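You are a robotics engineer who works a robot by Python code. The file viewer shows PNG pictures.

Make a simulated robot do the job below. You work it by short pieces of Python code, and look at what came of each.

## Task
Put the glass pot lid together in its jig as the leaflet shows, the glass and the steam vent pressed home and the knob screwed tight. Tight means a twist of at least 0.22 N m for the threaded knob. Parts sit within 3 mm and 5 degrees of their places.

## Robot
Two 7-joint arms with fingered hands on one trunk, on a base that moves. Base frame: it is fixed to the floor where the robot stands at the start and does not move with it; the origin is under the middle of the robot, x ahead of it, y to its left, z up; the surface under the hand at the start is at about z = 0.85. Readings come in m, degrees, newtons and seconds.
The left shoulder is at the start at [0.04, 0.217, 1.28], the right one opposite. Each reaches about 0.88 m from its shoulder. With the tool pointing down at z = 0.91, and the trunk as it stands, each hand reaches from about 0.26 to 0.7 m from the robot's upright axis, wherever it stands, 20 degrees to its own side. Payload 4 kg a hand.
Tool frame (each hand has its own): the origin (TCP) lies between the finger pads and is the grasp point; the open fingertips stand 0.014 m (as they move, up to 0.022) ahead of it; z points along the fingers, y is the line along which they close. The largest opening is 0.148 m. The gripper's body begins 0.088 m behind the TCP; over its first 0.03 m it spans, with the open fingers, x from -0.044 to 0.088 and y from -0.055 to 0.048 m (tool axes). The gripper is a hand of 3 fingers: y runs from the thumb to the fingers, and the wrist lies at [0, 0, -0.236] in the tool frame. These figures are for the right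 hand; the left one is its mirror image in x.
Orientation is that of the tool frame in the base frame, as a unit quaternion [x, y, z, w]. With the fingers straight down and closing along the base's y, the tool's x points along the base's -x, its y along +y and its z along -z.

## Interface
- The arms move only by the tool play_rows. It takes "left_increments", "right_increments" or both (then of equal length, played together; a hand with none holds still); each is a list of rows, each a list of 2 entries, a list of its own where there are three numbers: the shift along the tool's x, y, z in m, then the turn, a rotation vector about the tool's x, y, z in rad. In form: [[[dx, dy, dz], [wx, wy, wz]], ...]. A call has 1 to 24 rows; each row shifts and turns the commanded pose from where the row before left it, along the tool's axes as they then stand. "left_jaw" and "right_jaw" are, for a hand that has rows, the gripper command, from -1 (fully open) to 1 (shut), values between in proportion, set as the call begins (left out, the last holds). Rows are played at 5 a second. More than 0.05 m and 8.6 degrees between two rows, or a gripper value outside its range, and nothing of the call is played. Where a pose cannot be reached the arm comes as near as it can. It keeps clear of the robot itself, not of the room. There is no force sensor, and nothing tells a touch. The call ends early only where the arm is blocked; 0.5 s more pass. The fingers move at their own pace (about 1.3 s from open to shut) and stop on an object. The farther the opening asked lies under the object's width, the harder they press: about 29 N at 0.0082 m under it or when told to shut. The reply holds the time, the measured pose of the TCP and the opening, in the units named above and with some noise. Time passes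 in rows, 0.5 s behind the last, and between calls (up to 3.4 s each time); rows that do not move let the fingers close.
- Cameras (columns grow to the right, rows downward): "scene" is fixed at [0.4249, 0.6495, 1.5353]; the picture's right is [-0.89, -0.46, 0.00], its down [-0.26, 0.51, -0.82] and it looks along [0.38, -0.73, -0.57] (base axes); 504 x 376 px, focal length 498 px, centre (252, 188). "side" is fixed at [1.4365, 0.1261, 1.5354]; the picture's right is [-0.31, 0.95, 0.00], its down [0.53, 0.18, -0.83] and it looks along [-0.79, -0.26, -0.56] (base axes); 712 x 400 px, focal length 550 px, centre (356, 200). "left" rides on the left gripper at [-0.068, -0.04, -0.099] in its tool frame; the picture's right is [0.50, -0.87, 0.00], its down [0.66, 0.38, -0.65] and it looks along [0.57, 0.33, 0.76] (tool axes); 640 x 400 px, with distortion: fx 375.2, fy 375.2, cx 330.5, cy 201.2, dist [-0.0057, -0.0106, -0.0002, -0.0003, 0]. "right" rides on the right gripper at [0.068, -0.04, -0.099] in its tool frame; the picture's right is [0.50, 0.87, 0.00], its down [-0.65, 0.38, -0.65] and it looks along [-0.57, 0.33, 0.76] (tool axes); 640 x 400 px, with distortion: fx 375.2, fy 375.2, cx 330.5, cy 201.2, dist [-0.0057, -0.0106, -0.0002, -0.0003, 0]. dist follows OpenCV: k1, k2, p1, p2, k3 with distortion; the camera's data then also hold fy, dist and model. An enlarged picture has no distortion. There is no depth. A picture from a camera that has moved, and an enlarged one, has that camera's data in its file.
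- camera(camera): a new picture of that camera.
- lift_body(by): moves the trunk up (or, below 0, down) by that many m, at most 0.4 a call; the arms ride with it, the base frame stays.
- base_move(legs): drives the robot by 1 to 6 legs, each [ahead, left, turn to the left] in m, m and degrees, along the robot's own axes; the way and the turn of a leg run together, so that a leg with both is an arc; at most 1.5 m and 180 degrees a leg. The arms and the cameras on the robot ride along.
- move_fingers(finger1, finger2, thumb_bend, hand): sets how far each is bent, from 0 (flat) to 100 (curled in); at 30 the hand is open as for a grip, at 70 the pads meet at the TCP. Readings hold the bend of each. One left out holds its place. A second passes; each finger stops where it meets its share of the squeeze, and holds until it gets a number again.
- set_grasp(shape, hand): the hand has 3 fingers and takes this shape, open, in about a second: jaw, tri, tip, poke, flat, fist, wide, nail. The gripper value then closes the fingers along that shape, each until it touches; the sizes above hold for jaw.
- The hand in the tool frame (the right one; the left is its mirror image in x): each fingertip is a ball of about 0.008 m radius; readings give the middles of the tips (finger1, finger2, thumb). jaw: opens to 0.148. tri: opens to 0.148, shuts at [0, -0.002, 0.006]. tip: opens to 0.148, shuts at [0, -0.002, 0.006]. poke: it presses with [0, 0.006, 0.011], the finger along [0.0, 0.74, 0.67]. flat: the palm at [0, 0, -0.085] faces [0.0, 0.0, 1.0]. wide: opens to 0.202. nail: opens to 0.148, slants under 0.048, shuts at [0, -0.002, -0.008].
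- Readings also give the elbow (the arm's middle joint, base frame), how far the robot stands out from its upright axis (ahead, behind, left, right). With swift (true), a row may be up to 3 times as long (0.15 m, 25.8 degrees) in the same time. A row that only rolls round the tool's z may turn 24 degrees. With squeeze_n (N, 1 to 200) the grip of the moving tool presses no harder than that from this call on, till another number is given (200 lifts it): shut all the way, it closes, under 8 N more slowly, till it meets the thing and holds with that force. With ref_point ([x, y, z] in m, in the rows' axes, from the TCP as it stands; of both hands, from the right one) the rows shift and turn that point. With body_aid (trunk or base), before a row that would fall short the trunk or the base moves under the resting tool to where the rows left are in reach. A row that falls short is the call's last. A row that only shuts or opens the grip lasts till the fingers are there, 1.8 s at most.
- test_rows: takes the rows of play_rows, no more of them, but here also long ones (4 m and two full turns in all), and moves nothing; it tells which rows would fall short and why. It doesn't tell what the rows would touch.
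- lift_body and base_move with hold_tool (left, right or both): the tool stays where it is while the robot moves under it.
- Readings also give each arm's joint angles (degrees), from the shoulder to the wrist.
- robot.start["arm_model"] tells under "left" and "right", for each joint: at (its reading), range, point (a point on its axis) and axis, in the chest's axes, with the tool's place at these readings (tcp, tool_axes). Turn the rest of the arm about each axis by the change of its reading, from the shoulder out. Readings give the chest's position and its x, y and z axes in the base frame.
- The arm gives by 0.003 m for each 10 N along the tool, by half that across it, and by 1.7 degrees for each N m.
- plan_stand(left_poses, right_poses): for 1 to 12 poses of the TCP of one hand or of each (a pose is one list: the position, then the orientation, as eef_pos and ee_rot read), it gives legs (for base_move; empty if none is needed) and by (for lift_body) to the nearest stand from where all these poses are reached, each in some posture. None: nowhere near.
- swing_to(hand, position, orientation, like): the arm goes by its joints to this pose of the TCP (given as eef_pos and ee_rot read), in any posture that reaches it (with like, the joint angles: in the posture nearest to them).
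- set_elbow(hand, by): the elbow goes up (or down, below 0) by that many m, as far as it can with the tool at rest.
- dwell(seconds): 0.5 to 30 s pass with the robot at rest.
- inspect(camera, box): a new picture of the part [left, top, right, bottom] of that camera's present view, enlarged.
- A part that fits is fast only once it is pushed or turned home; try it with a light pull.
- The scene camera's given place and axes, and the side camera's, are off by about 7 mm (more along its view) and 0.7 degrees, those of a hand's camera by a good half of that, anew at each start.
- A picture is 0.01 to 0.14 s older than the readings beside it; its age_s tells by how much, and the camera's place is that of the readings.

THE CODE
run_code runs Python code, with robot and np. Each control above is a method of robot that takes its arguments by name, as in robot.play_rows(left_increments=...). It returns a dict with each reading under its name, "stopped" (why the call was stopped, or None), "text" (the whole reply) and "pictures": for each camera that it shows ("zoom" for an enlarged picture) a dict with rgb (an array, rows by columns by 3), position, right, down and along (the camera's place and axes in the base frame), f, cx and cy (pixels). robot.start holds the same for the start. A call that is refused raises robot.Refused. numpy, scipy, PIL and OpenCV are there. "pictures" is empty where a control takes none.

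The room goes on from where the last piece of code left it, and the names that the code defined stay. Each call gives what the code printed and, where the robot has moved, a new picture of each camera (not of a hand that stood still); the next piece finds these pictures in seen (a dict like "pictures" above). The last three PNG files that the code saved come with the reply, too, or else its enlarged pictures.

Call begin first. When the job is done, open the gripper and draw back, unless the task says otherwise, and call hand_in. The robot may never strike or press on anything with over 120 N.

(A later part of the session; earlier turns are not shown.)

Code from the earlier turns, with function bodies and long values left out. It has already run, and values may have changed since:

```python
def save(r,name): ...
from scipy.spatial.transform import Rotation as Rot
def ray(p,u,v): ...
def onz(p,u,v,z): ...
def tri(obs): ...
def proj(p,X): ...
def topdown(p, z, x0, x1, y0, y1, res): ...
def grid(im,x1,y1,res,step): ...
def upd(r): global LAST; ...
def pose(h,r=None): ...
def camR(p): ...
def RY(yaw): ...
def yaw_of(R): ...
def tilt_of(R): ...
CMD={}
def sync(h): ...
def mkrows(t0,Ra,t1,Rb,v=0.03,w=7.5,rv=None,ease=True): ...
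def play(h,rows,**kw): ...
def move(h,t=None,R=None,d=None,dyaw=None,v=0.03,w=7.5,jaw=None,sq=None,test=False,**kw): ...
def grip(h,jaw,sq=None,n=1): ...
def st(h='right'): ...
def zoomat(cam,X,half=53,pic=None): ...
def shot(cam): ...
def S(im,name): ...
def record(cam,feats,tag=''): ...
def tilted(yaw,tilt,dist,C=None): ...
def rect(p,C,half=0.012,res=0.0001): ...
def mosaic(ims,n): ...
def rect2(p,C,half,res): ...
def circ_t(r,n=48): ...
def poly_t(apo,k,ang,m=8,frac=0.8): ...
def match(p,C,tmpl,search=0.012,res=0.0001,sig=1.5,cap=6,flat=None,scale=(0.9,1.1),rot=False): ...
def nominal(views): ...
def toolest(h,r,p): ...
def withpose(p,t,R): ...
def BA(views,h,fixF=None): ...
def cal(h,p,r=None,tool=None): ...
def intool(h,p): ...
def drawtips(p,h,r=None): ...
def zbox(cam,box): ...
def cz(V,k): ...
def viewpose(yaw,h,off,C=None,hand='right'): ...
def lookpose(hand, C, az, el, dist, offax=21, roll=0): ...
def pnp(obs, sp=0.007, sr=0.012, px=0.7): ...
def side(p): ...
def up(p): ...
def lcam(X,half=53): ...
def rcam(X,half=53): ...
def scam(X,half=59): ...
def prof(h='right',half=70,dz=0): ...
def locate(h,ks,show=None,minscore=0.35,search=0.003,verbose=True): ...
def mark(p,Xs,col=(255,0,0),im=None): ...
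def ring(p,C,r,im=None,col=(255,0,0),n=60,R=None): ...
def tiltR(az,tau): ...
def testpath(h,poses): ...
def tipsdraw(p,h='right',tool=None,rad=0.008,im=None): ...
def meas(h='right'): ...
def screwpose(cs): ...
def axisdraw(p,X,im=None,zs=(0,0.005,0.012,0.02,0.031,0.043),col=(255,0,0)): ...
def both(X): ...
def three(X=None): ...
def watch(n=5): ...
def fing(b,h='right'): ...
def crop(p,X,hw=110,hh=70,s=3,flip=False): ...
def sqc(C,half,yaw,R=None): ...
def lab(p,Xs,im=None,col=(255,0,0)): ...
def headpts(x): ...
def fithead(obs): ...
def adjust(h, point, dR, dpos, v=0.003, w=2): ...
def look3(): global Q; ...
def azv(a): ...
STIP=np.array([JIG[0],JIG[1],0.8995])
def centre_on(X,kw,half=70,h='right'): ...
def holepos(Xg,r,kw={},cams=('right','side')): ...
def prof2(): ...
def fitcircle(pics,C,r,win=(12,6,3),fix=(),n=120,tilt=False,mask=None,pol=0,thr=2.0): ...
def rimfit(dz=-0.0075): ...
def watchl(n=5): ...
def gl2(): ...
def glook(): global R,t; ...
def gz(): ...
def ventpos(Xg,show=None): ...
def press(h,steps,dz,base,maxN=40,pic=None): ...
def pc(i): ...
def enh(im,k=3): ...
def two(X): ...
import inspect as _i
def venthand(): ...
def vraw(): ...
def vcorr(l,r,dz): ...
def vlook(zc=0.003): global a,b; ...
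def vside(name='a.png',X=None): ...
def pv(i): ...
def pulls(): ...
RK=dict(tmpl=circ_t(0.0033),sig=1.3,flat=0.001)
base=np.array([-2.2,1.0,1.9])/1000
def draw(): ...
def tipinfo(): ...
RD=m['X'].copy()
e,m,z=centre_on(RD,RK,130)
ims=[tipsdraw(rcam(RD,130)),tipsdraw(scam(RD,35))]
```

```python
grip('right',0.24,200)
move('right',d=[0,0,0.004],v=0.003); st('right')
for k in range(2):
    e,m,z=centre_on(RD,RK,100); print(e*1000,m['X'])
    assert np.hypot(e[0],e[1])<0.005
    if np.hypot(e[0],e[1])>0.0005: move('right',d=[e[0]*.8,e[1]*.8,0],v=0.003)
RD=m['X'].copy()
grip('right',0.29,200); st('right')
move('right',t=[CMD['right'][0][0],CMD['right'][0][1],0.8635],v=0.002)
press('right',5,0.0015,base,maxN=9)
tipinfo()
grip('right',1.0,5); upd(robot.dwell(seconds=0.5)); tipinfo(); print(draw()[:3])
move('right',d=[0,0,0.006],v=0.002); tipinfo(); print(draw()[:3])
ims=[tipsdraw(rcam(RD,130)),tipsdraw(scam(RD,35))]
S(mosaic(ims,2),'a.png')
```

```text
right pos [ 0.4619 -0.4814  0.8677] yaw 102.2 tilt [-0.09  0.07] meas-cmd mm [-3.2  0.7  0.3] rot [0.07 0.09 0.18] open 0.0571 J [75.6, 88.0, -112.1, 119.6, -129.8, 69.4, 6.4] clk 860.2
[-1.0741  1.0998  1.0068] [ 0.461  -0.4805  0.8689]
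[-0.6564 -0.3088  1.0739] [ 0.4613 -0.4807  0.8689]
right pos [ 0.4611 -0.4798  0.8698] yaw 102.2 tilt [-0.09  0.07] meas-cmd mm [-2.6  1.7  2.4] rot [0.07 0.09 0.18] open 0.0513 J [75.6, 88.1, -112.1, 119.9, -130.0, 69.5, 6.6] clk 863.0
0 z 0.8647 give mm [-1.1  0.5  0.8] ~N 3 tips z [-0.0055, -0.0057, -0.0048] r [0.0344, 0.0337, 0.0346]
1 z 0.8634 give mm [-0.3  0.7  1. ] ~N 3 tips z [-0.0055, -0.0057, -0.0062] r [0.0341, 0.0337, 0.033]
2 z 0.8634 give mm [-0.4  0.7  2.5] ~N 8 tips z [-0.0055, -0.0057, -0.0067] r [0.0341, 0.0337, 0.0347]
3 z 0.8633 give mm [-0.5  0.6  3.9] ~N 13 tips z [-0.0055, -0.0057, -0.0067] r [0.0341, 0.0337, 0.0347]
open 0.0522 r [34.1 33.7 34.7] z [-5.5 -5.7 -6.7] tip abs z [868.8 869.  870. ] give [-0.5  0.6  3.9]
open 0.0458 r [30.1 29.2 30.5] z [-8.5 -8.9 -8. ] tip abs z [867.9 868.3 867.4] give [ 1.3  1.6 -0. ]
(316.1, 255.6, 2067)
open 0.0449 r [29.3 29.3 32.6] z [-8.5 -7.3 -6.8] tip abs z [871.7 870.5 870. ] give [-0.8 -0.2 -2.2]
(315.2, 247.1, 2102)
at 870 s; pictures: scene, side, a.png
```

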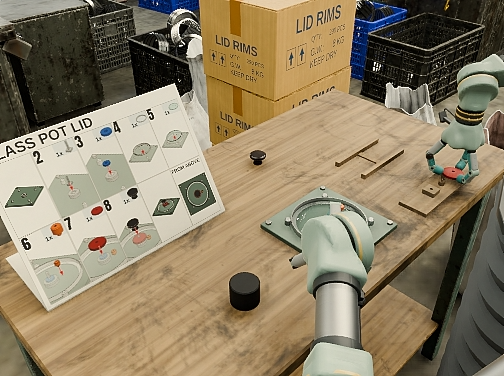

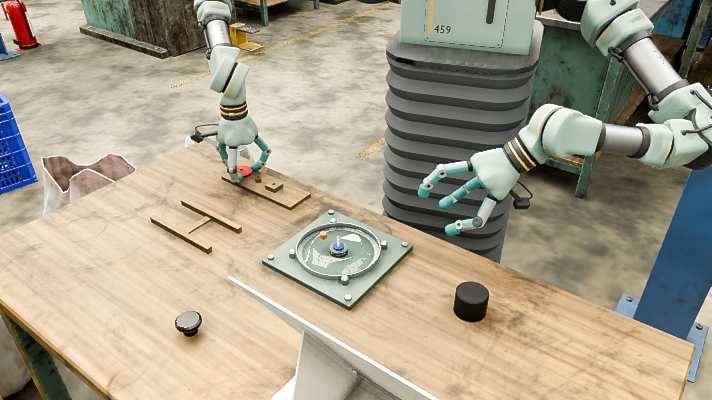

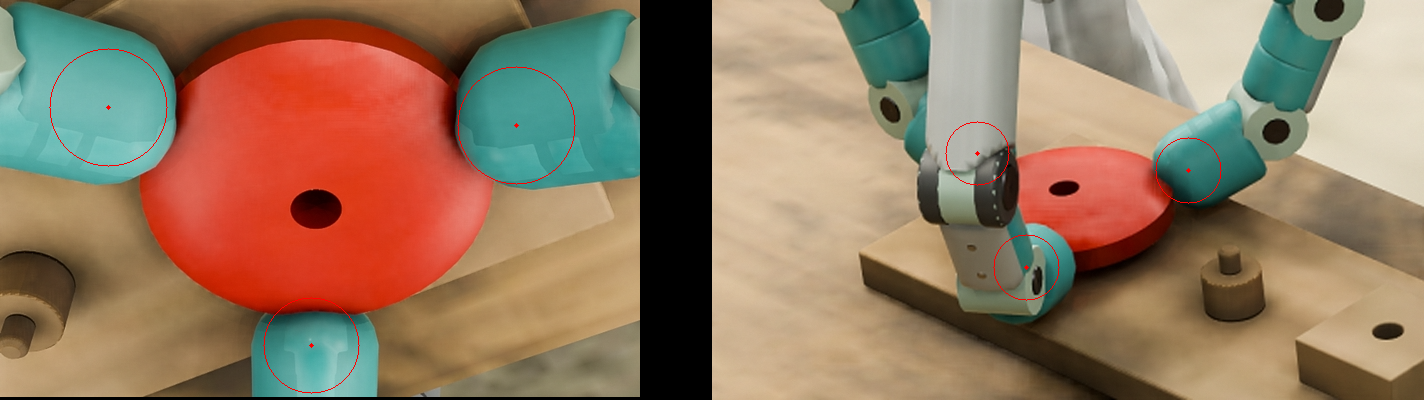

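```python
t0,R0=CMD['right']
BL=np.array([0.4947,-0.3815,0.8711])
dxy=(BL-RD)*[1,1,0]
t1=t0+[0,0,0.018]; t2=t1+dxy; t3=t2+[0,0,-0.0075]; R2=RY(72)
rows=mkrows(t0,R0,t1,R0,0.012,7,None)+mkrows(t1,R0,t2,R2,0.025,7,None)+mkrows(t2,R2,t3,R2,0.006,7,None)
print(len(rows))
play('right',rows)
tipinfo()
try: print(draw()[:3])
except Exception as ex: print(ex)
ims=[tipsdraw(rcam(BL,130)),tipsdraw(scam(BL,40))]
S(mosaic(ims,2),'a.png')
```

```text
17
open 0.0446 r [28.  29.3 31.4] z [-9.1 -7.3 -8.1] tip abs z [885.3 883.5 884.3] give [-0.1  1.7  0.3]
(313.7, 237.3, 1954)
at 874 s; pictures: scene, right, side, a.png
```

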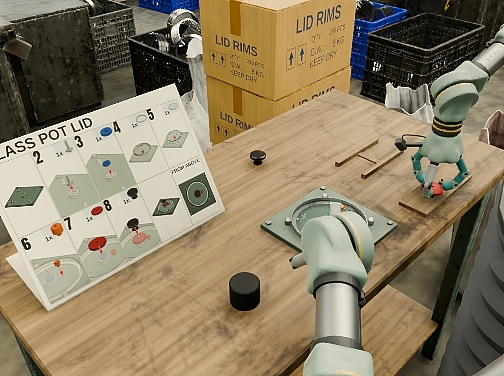

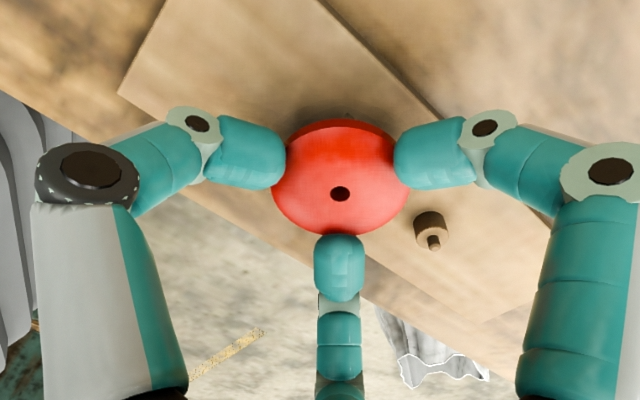

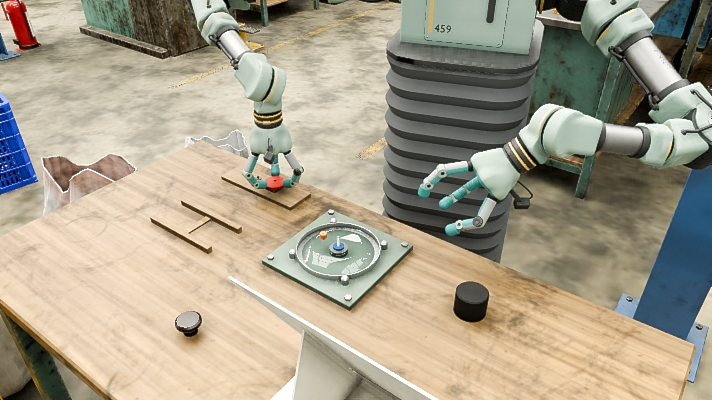

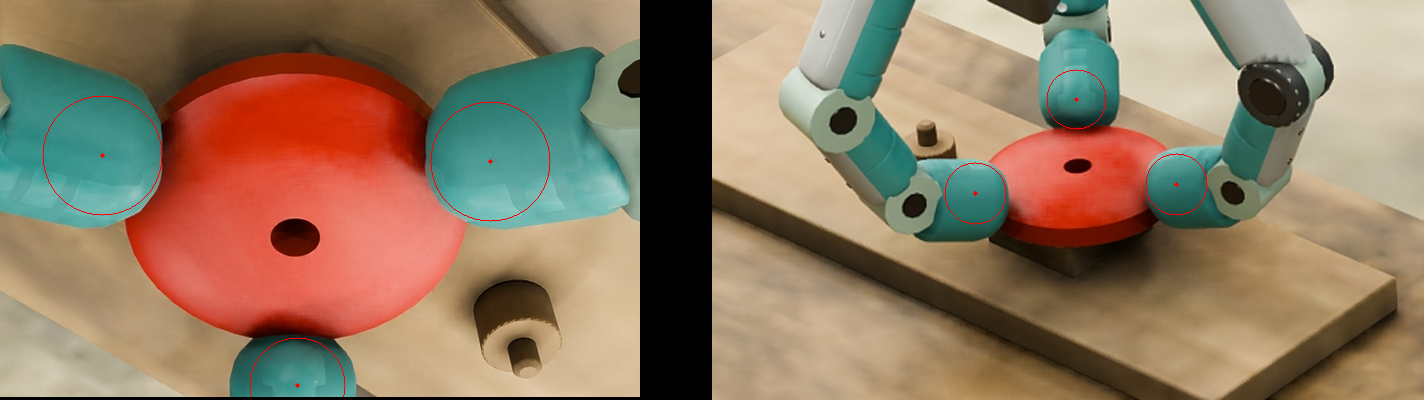

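```python
move('right',d=[0,0,-0.002],v=0.002)
grip('right',0.15,200)
move('right',d=[0,0,0.03],v=0.01)
upd(robot.set_grasp(shape='tri',hand='right'))
grip('right',0.15,200)
RD2=BL+[0,0,0.0099]
e,m,z=centre_on(RD2,RK,110); print(e*1000,m['X']); st('right')
S(mosaic([ring(z,m['X'],0.0033,ring(z,m['X']-[0,0,0.004],0.025,col=(0,0,255)),col=(0,255,0)),scam(RD2,35)['rgb']],2),'a.png')
```

```text
[ -1.1624   1.7471 -22.633 ] [ 0.4932 -0.3784  0.881 ]
right pos [ 0.4948 -0.38    0.9037] yaw 72.2 tilt [-0.34  0.02] meas-cmd mm [-2.3  2.3  1.7] rot [0.02 0.34 0.16] open 0.0624 J [84.5, 75.4, -115.3, 129.6, -134.5, 80.3, -48.2] clk 880.9
at 881 s; pictures: scene, right, side, a.png
```

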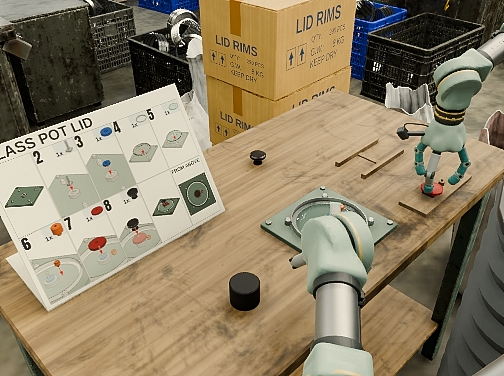

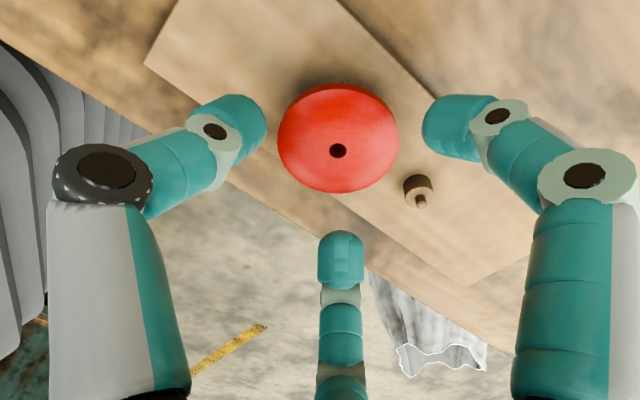

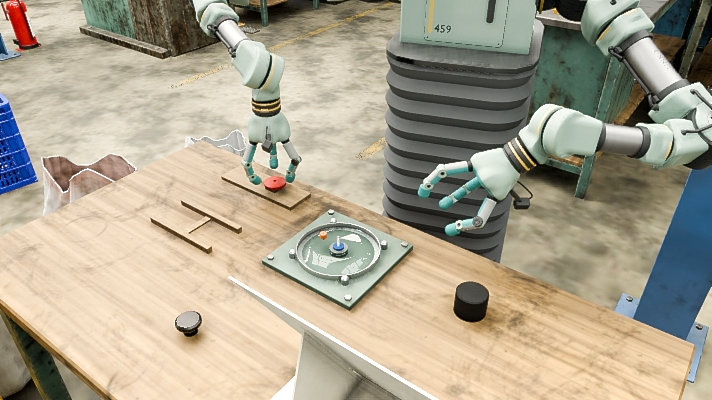

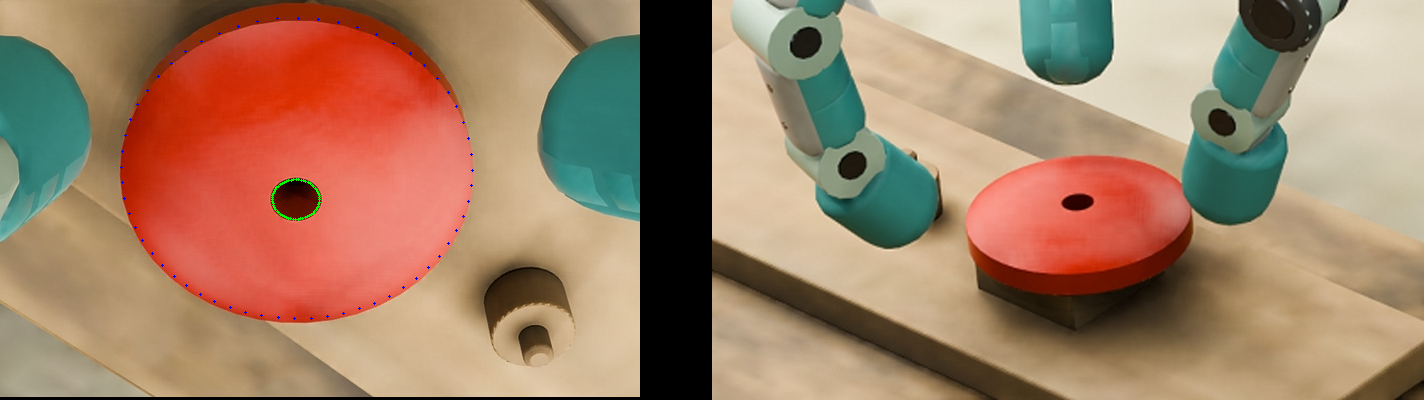

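```python
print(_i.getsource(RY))
import types,dis
mine={'a','b','A','B','F','R0','R2','t0','t1','t2','t3','draw','Rz','BL','RK','RD','P0','P1','P2','ang','dp','rows','base','corr','dl','dr','V0','V1','i1','i2','c','s','z','e','m','u','v','j','k','t','R','f','fn','a_'}
def gl(code):
    out={i.argval for i in dis.get_instructions(code) if i.opname=='LOAD_GLOBAL'}
    for c_ in code.co_consts:
        if isinstance(c_,types.CodeType): out|=gl(c_)
    return out
for n_,f_ in list(globals().items()):
    if isinstance(f_,types.FunctionType):
        u_=gl(f_.__code__)&mine
        if u_: print(n_,u_)
print(R0.as_quat(), LAST['right_ee_rot'])
```

```text
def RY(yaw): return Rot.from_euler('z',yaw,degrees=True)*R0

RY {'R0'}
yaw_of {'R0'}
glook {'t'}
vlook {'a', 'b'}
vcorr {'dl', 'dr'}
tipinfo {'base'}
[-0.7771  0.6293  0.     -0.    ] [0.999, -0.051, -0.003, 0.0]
at 881 s; pictures: none, as the robot has not moved
```

```python
R0=Rot.from_quat([0,1,0,0]); st('right')
RD2=m['X'].copy()
move('right',d=[e[0],e[1],-0.012],R=170,v=0.005)
e,m,z=centre_on(RD2,RK,110); print(e*1000,m['X'])
grip('right',0.22,200)
move('right',t=[CMD['right'][0][0]+0.8*e[0],CMD['right'][0][1]+0.8*e[1],0.8800-0.0017],v=0.004); st('right')
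e,m,z=centre_on(RD2,RK,130); print(e*1000,m['X']); tipinfo()
S(mosaic([tipsdraw(z),tipsdraw(scam(RD2,35))],2),'a.png')
```

```text
right pos [ 0.4948 -0.38    0.9037] yaw 174.2 tilt [-0.34  0.02] meas-cmd mm [-2.3  2.3  1.7] rot [0.02 0.34 0.16] open 0.0624 J [84.5, 75.4, -115.3, 129.6, -134.5, 80.3, -48.2] clk 880.9
[  0.717    0.559  -10.0388] [ 0.494  -0.3786  0.881 ]
right pos [ 0.4921 -0.3784  0.8785] yaw 170.1 tilt [-0.46  0.04] meas-cmd mm [-4.4  1.7  0.2] rot [0.04 0.46 0.13] open 0.057 J [80.2, 73.7, -115.2, 127.6, -136.5, 77.1, -41.7] clk 884.6
[1.2922 0.1454 2.1335] [ 0.4939 -0.3786  0.881 ]
open 0.057 r [36.  37.  36.7] z [6.  6.2 5.6] tip abs z [872.5 872.3 872.9] give [-2.5  0.7 -1.7]
at 885 s; pictures: scene, right, side, a.png
```

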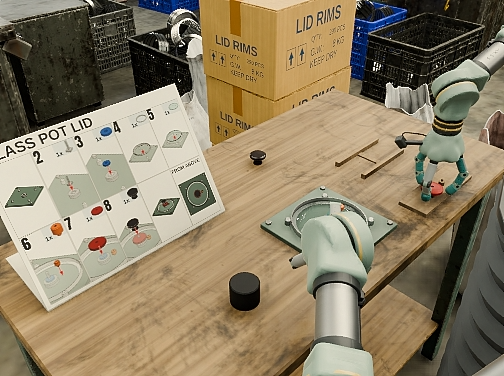

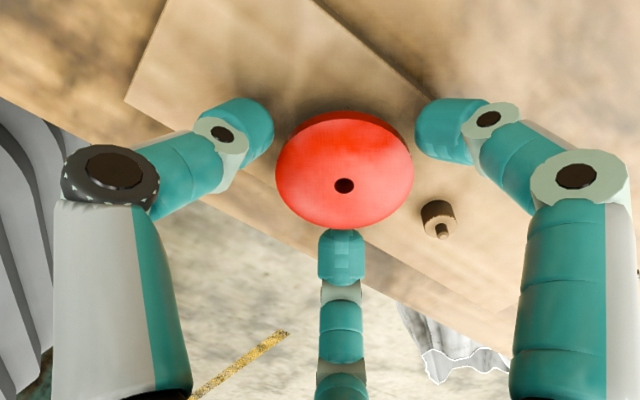

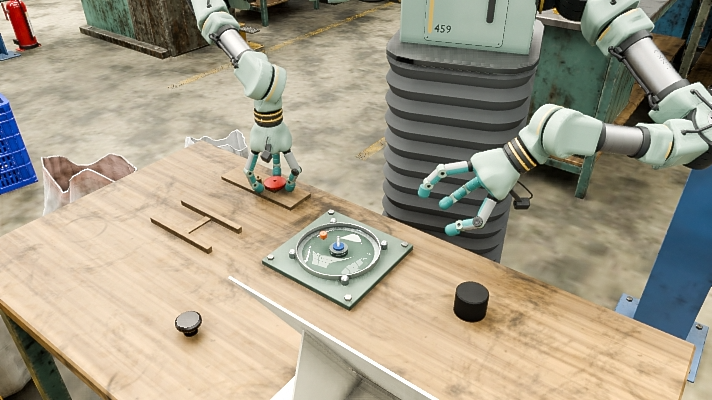

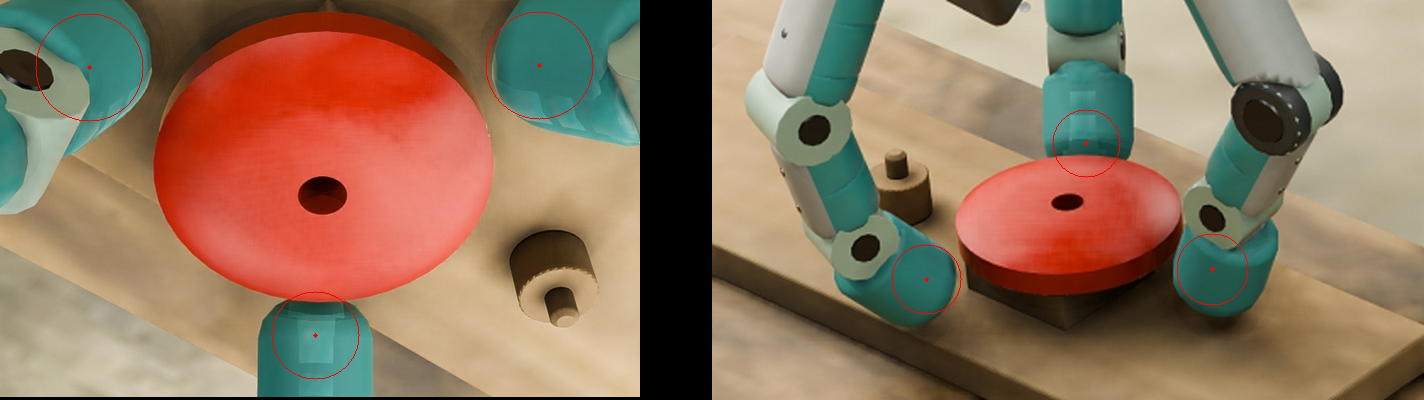

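```python
move('right',d=[0.0012,0.0001,0.0006],v=0.002)
grip('right',0.40,200); upd(robot.dwell(seconds=0.5)); tipinfo(); print(draw()[:3])
move('right',d=[0,0,0.003],v=0.002); tipinfo()
for k in range(5):
    print(draw()[:3],LAST['right_opening'],LAST['clock']); upd(robot.dwell(seconds=1.5))
tipinfo()
S(mosaic([tipsdraw(rcam(RD2,130)),tipsdraw(scam(RD2,35))],2),'a.png')
```

```text
open 0.0453 r [30.  29.7 29.9] z [5.7 4.7 6.2] tip abs z [874.8 875.8 874.3] give [-0.5  0.3 -0.3]
(325.4, 227.5, 1913)
open 0.0462 r [30.  30.6 29.9] z [5.7 4.4 6.2] tip abs z [877.  878.3 876.5] give [-0.5 -0.4 -1.1]
(324.8, 227.4, 1901) 0.0462 888.5
(325.5, 227.6, 1898) 0.0459 890.0
(325.5, 227.6, 1897) 0.0459 891.5
(325.6, 227.6, 1872) 0.0459 893.0
(325.0, 226.7, 1853) 0.0459 894.5
open 0.0461 r [29.9 30.1 29.9] z [5.2 5.9 6.2] tip abs z [877.3 876.6 876.3] give [-0.5 -0.3 -1.3]
at 896 s; pictures: scene, right, side, a.png
```

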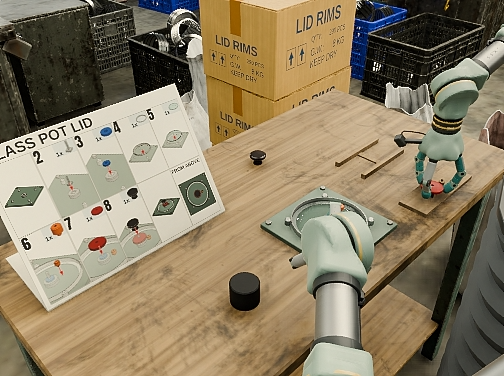

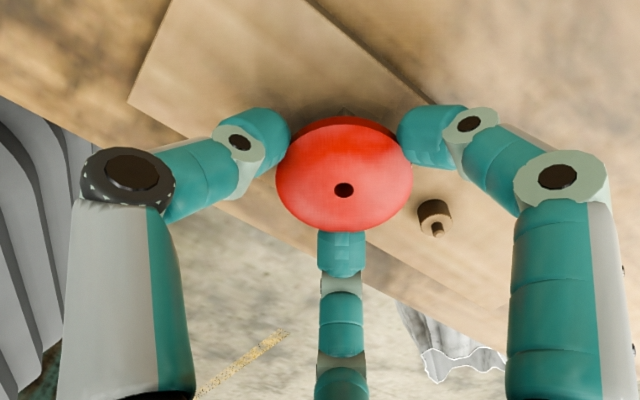

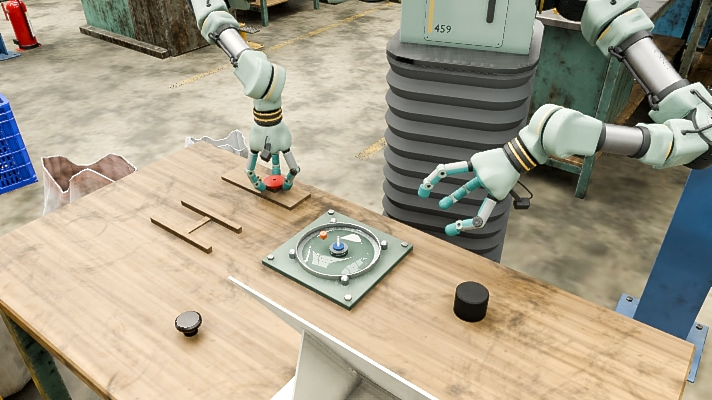

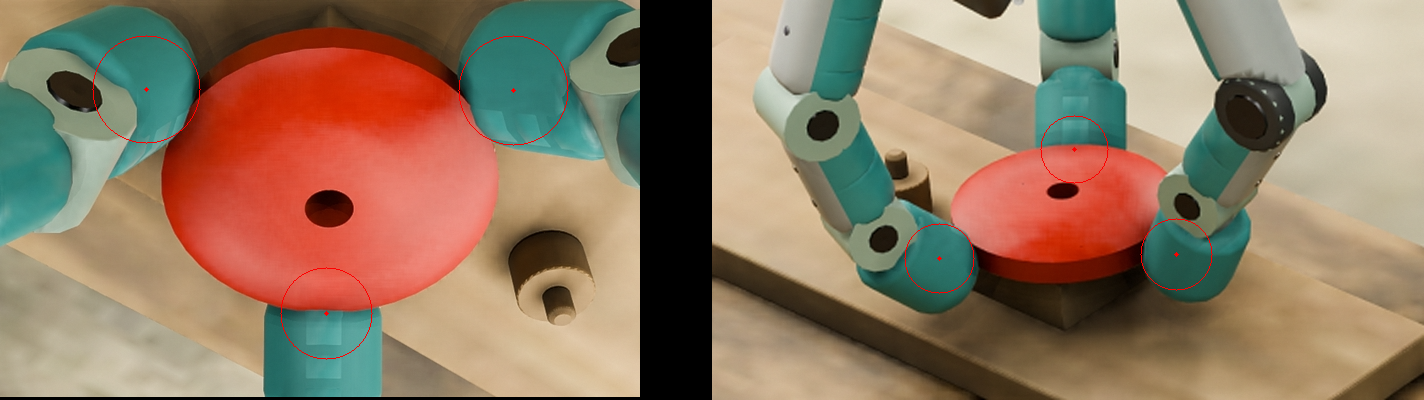

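```python
grip('right',0.45,200); upd(robot.dwell(seconds=0.5)); tipinfo()
for k in range(4):
    print(draw()[:3],LAST['right_opening'],LAST['clock']); upd(robot.dwell(seconds=1.5))
move('right',d=[0,0,0.004],v=0.003); print(draw()[:3]); tipinfo()
S(mosaic([tipsdraw(rcam(RD2,130)),tipsdraw(scam(RD2,35))],2),'a.png')
```

```text
open 0.0456 r [29.9 28.8 29.5] z [5.2 5.2 5. ] tip abs z [877.3 877.3 877.5] give [-0.5 -0.3 -1.3]
(321.5, 225.3, 1931) 0.0456 897.4
(321.6, 224.9, 1930) 0.0456 898.9
(321.6, 225.0, 1914) 0.0456 900.4
(321.6, 224.9, 1951) 0.0456 901.9
(321.0, 224.7, 1960)
open 0.0454 r [29.4 28.8 29.8] z [4.5 5.2 6.2] tip abs z [882.6 881.9 880.9] give [-0.8  0.9 -0.7]
at 904 s; pictures: scene, right, side, a.png
```

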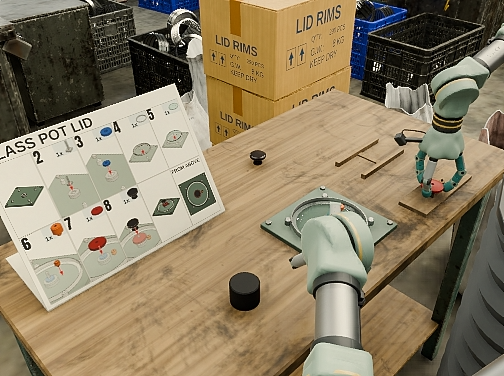

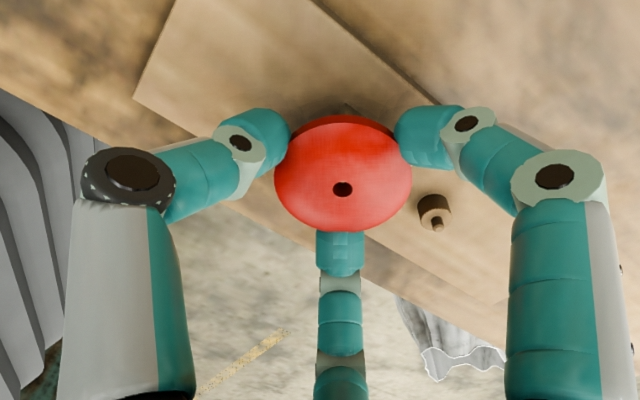

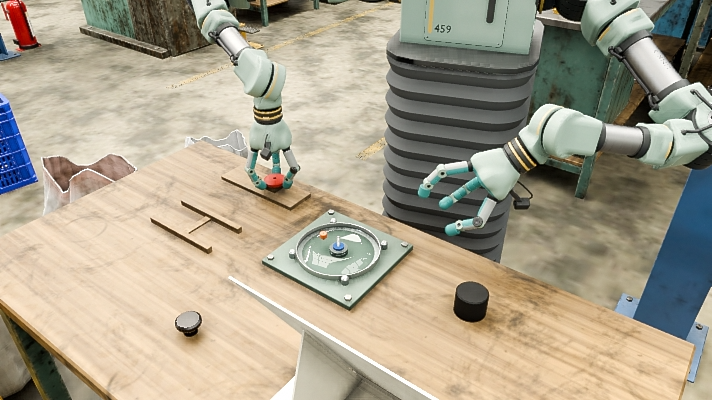

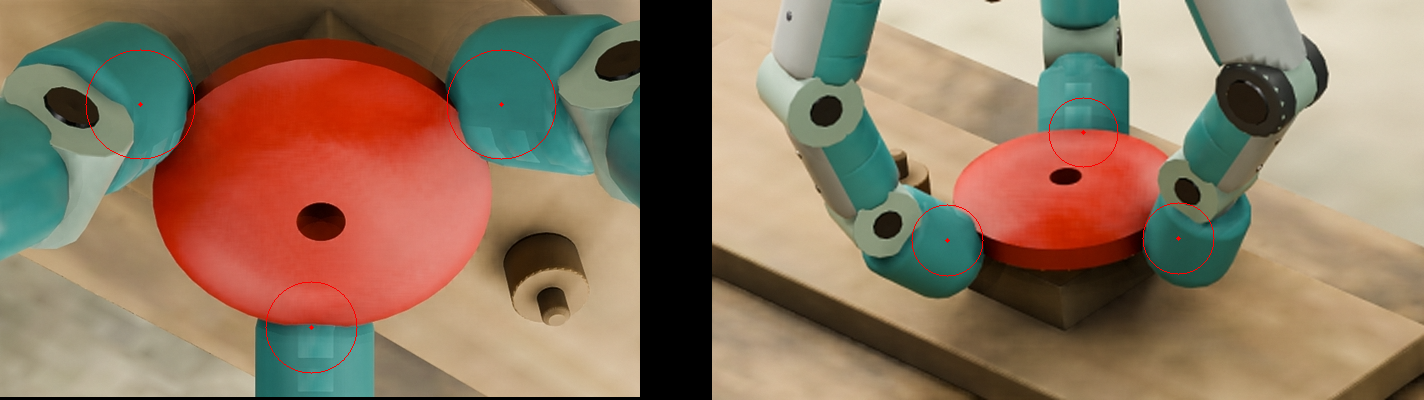

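```python
print(STIP)
move('right',t=[CMD['right'][0][0],CMD['right'][0][1],0.921],v=0.008)
tg=STIP*[1,1,0]+[0,0,0.922]+np.array([0.003,-0.0013,-0.0014])
print(move('right',t=tg,R=161,test=True))
move('right',t=tg,R=161,v=0.014,w=3); st('right'); print(draw()[:3])
def dlook():
    t,R=pose('right')
    a=lcam(STIP+[0,0,0.005],45); b=rcam(STIP+[0,0,0.012],110)
    A=crop(a,STIP+[0,0,0.005],300,170,1,flip=True)
    S(mosaic([axisdraw(A,STIP,zs=(-0.01,0,0.005,0.01,0.015,0.02,0.025)),axisdraw(b,STIP,zs=(-0.01,0,0.005,0.01,0.015,0.02,0.025),col=(0,255,0)),axisdraw(scam(STIP,35),STIP,zs=(-0.01,0,0.005,0.01,0.015,0.02,0.025),col=(0,255,0))],2),'a.png')
    return A,b
A,b=dlook()
```

```text
[ 0.6658 -0.1644  0.8995]
every row is in reach
right fingertips at the last pose, as now bent (base frame): [[0.685, -0.186, 0.915], [0.637, -0.17, 0.916], [0.675, -0.136, 0.915]]
right pos [ 0.6671 -0.1643  0.921 ] yaw 161.4 tilt [-0.17 -0.32] meas-cmd mm [-1.7  1.4  0.4] rot [-0.32  0.17  0.36] open 0.0453 J [83.8, 32.0, -103.4, 100.3, -124.9, 89.1, -27.3] clk 911.6
(322.5, 226.3, 1966)
at 912 s; pictures: scene, right, side, a.png
```

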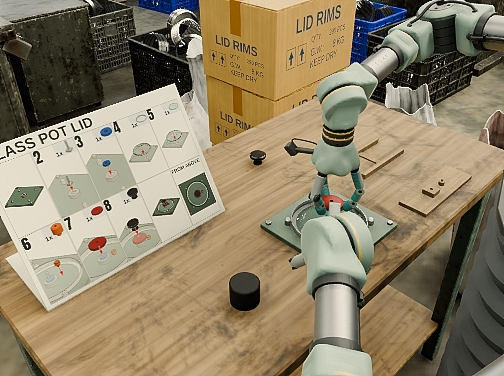

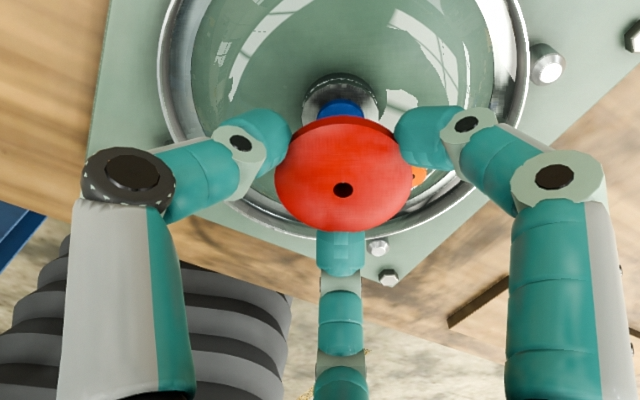

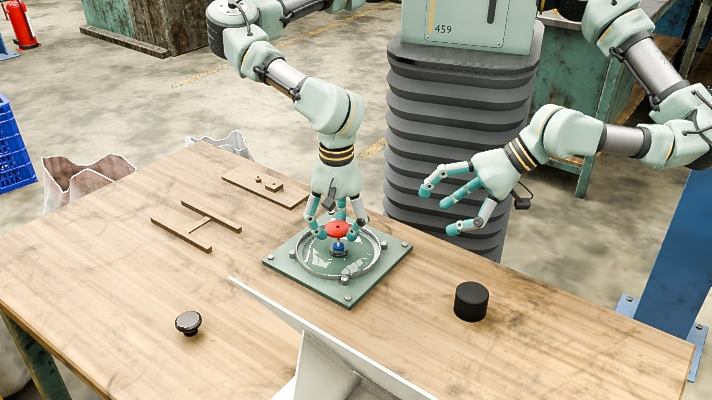

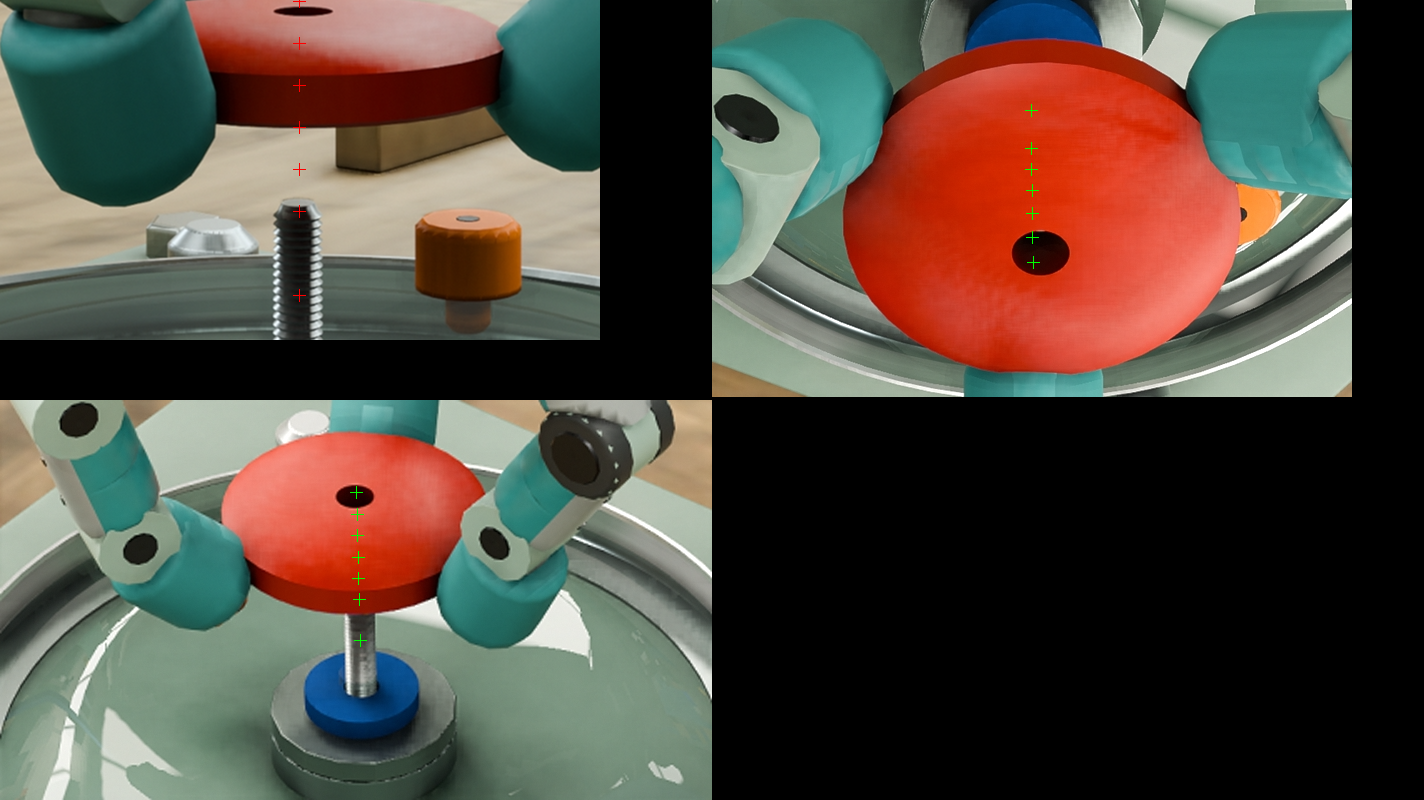

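```python
move('right',d=[0.00047,0.00076,-0.0105],v=0.003); st('right')
def dlook(zc=0.003):
    a=lcam(STIP+[0,0,zc],30); A=crop(a,STIP+[0,0,zc],300,170,1,flip=True)
    s=scam(STIP+[0,0,zc],20); b=rcam(STIP+[0,0,zc],80)
    zs=(-0.015,-0.01,0,0.005,0.01,0.015)
    S(mosaic([axisdraw(A,STIP,zs=zs,col=(0,255,0)),axisdraw(s,STIP,zs=zs,col=(0,255,0)),axisdraw(b,STIP,zs=zs,col=(0,255,0))],2),'a.png')
dlook()
```

```text
right pos [ 0.666  -0.1641  0.9105] yaw 161.4 tilt [-0.17 -0.32] meas-cmd mm [-3.3  0.8  0.4] rot [-0.32  0.17  0.36] open 0.0453 J [82.7, 31.6, -103.7, 99.5, -125.5, 88.3, -27.0] clk 913.3
at 913 s; pictures: scene, right, side, a.png
```

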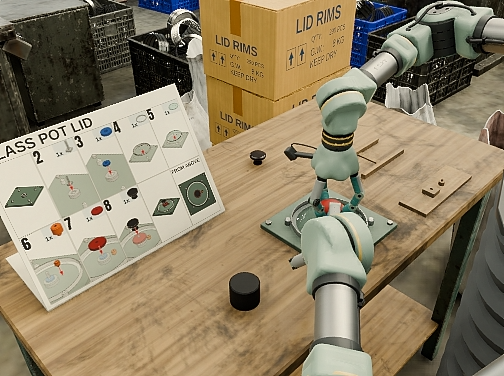

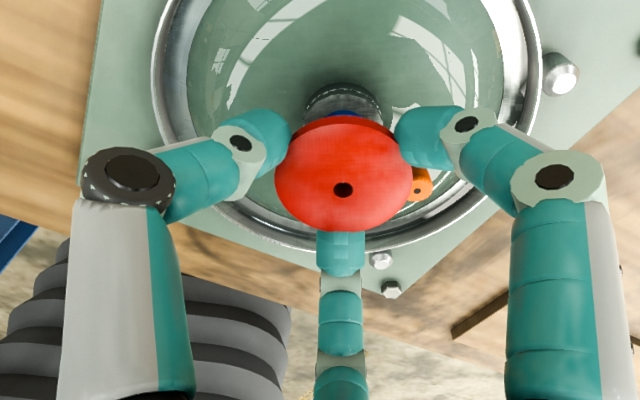

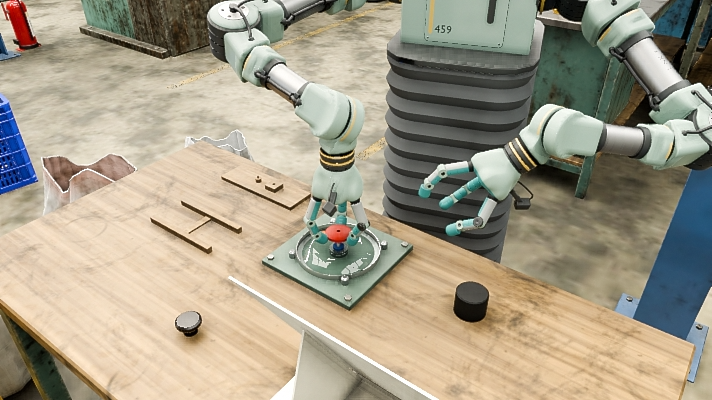

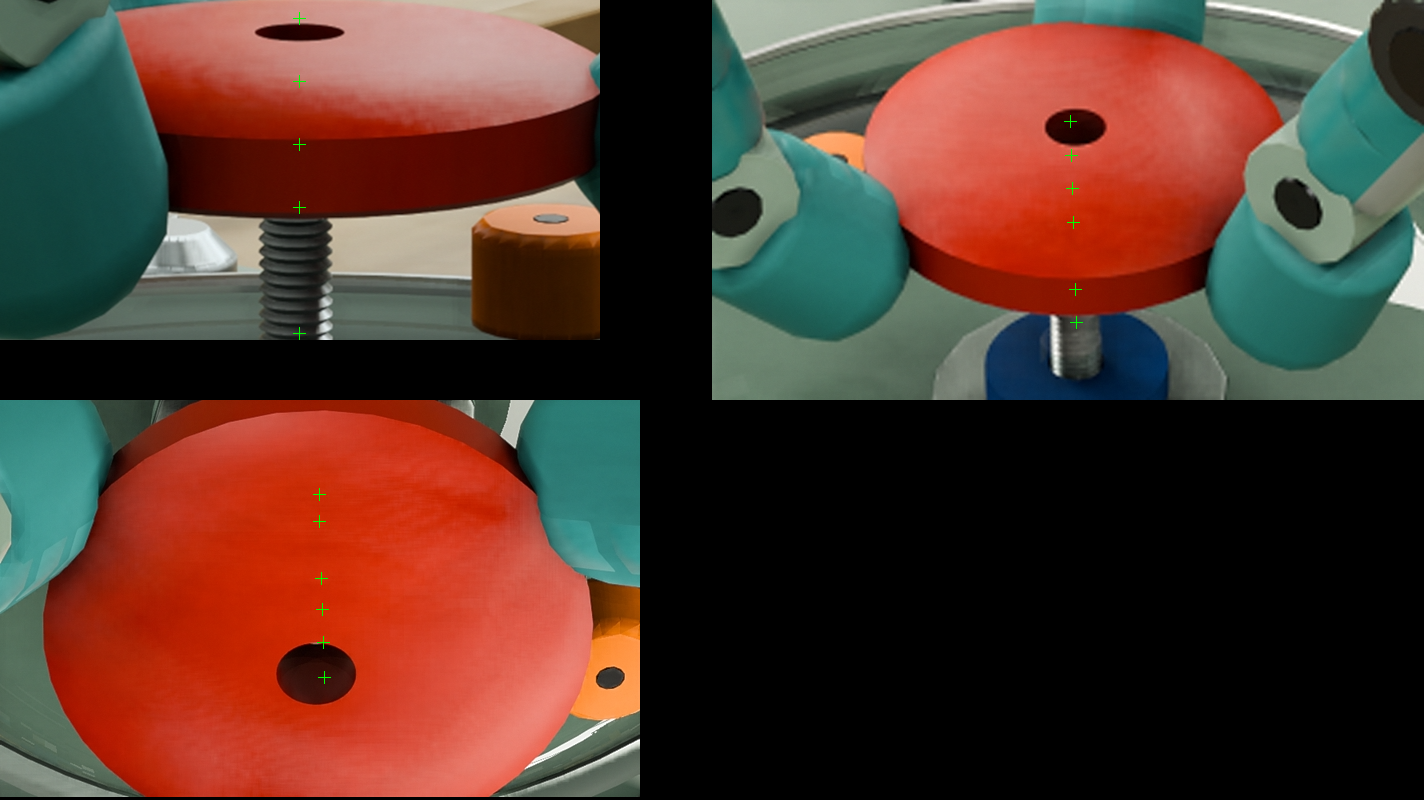

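```python
move('right',d=[0.0004,-0.00045,-0.001],v=0.002)
base=np.array([-2.8,1.0,0.8])/1000
press('right',5,0.002,base,maxN=9,pic=lambda i:print('   ',draw()[:3]))
dlook(-0.003)
```

```text
0 z 0.9077 give mm [-0.5  0.  -0.2] ~N -1 tips z [0.0052, 0.0056, 0.0043] r [0.0296, 0.0292, 0.0299]
    (322.4, 226.7, 1917)
1 z 0.905 give mm [ 0.5  0.  -0.9] ~N -3 tips z [0.0052, 0.0056, 0.0043] r [0.0296, 0.0292, 0.0299]
    (322.4, 226.6, 1958)
2 z 0.9026 give mm [-1.2 -0.3 -1.3] ~N -4 tips z [0.0052, 0.0056, 0.0043] r [0.0296, 0.0292, 0.0299]
    (322.4, 226.6, 1946)
3 z 0.9015 give mm [-0.6  0.5 -0.4] ~N -1 tips z [0.0052, 0.0056, 0.0043] r [0.0296, 0.0292, 0.0299]
    (322.4, 226.7, 1935)
4 z 0.9004 give mm [-2.  -1.9  0.5] ~N 2 tips z [0.0052, 0.0056, 0.0043] r [0.0296, 0.0292, 0.0299]
    (322.4, 226.5, 1936)
at 920 s; pictures: scene, right, side, a.png
```

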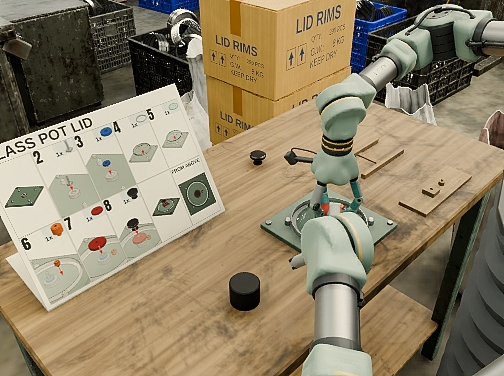

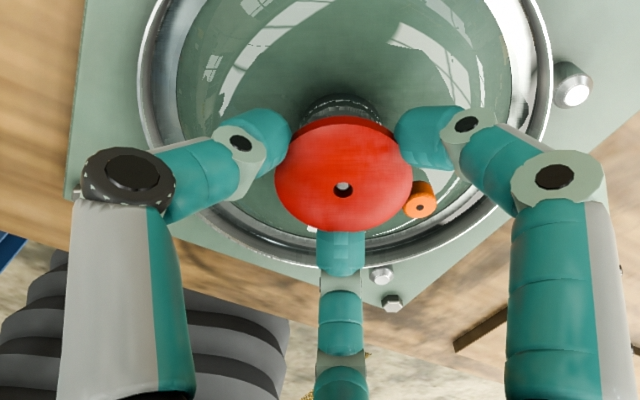

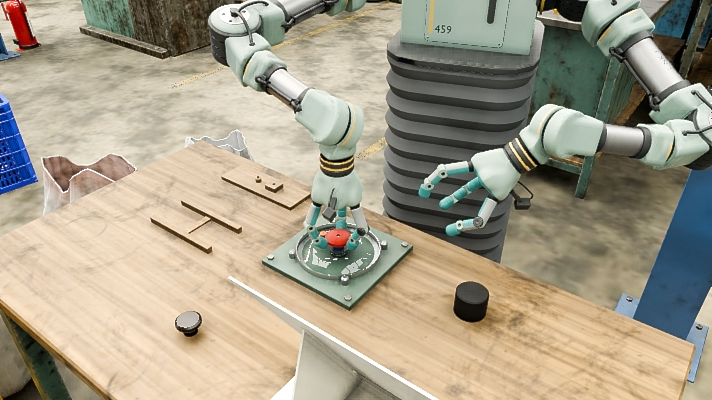

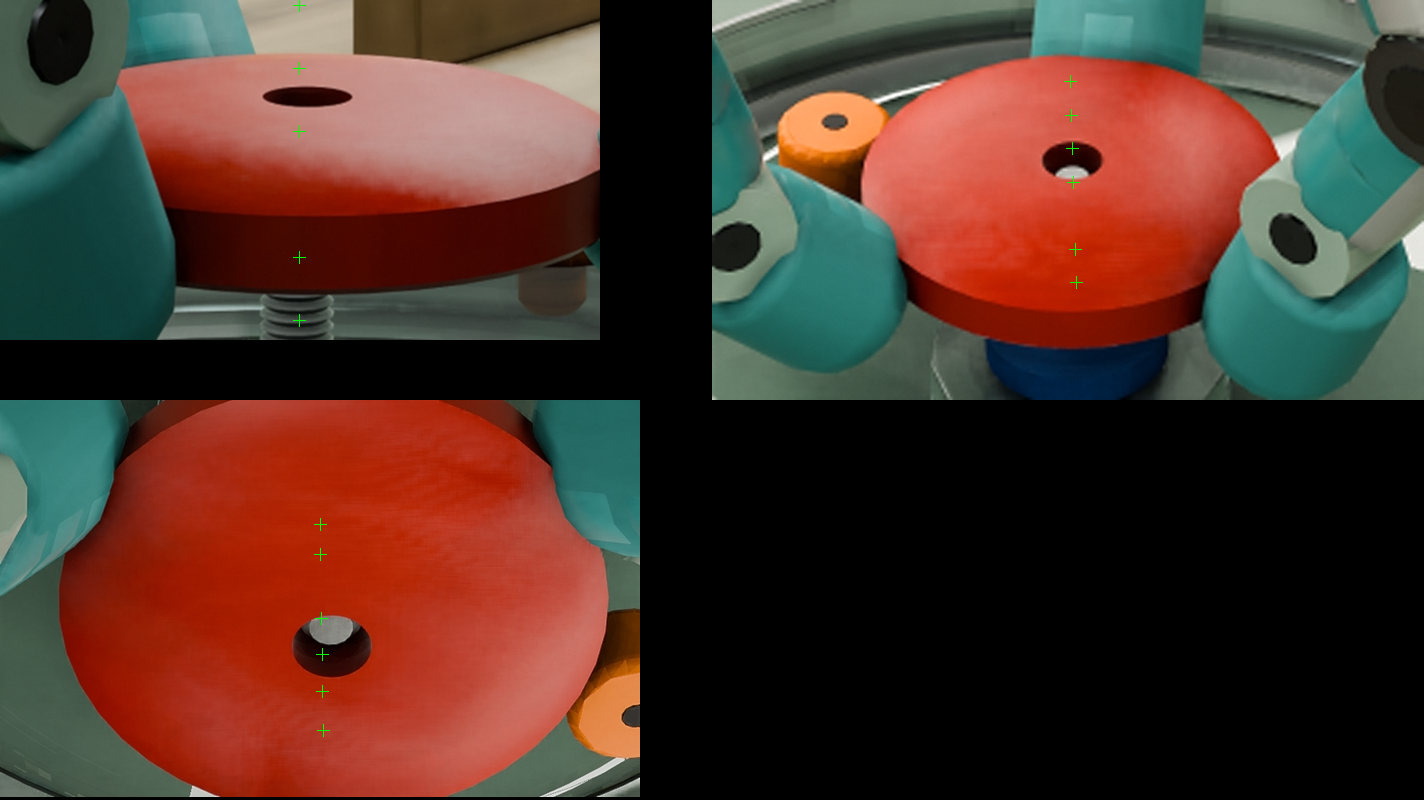

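```python
move('right',d=[0.0005,0.0002,-0.002],v=0.001); tipinfo()
grip('right',0.2,200); upd(robot.dwell(seconds=0.5))
move('right',d=[0,0,0.045],v=0.008); st('right')
dlook(-0.008)
```

```text
open 0.0452 r [29.6 29.2 29.9] z [5.2 5.6 4.3] tip abs z [891.3 890.9 892.2] give [ 0.   1.4 -1.4]
right pos [ 0.667  -0.1632  0.9416] yaw 161.4 tilt [-0.17 -0.32] meas-cmd mm [-3.2  1.9 -0.5] rot [-0.32  0.17  0.36] open 0.0594 J [86.1, 32.3, -103.0, 101.3, -123.4, 90.9, -27.9] clk 925.0
at 925 s; pictures: scene, right, side, a.png
```

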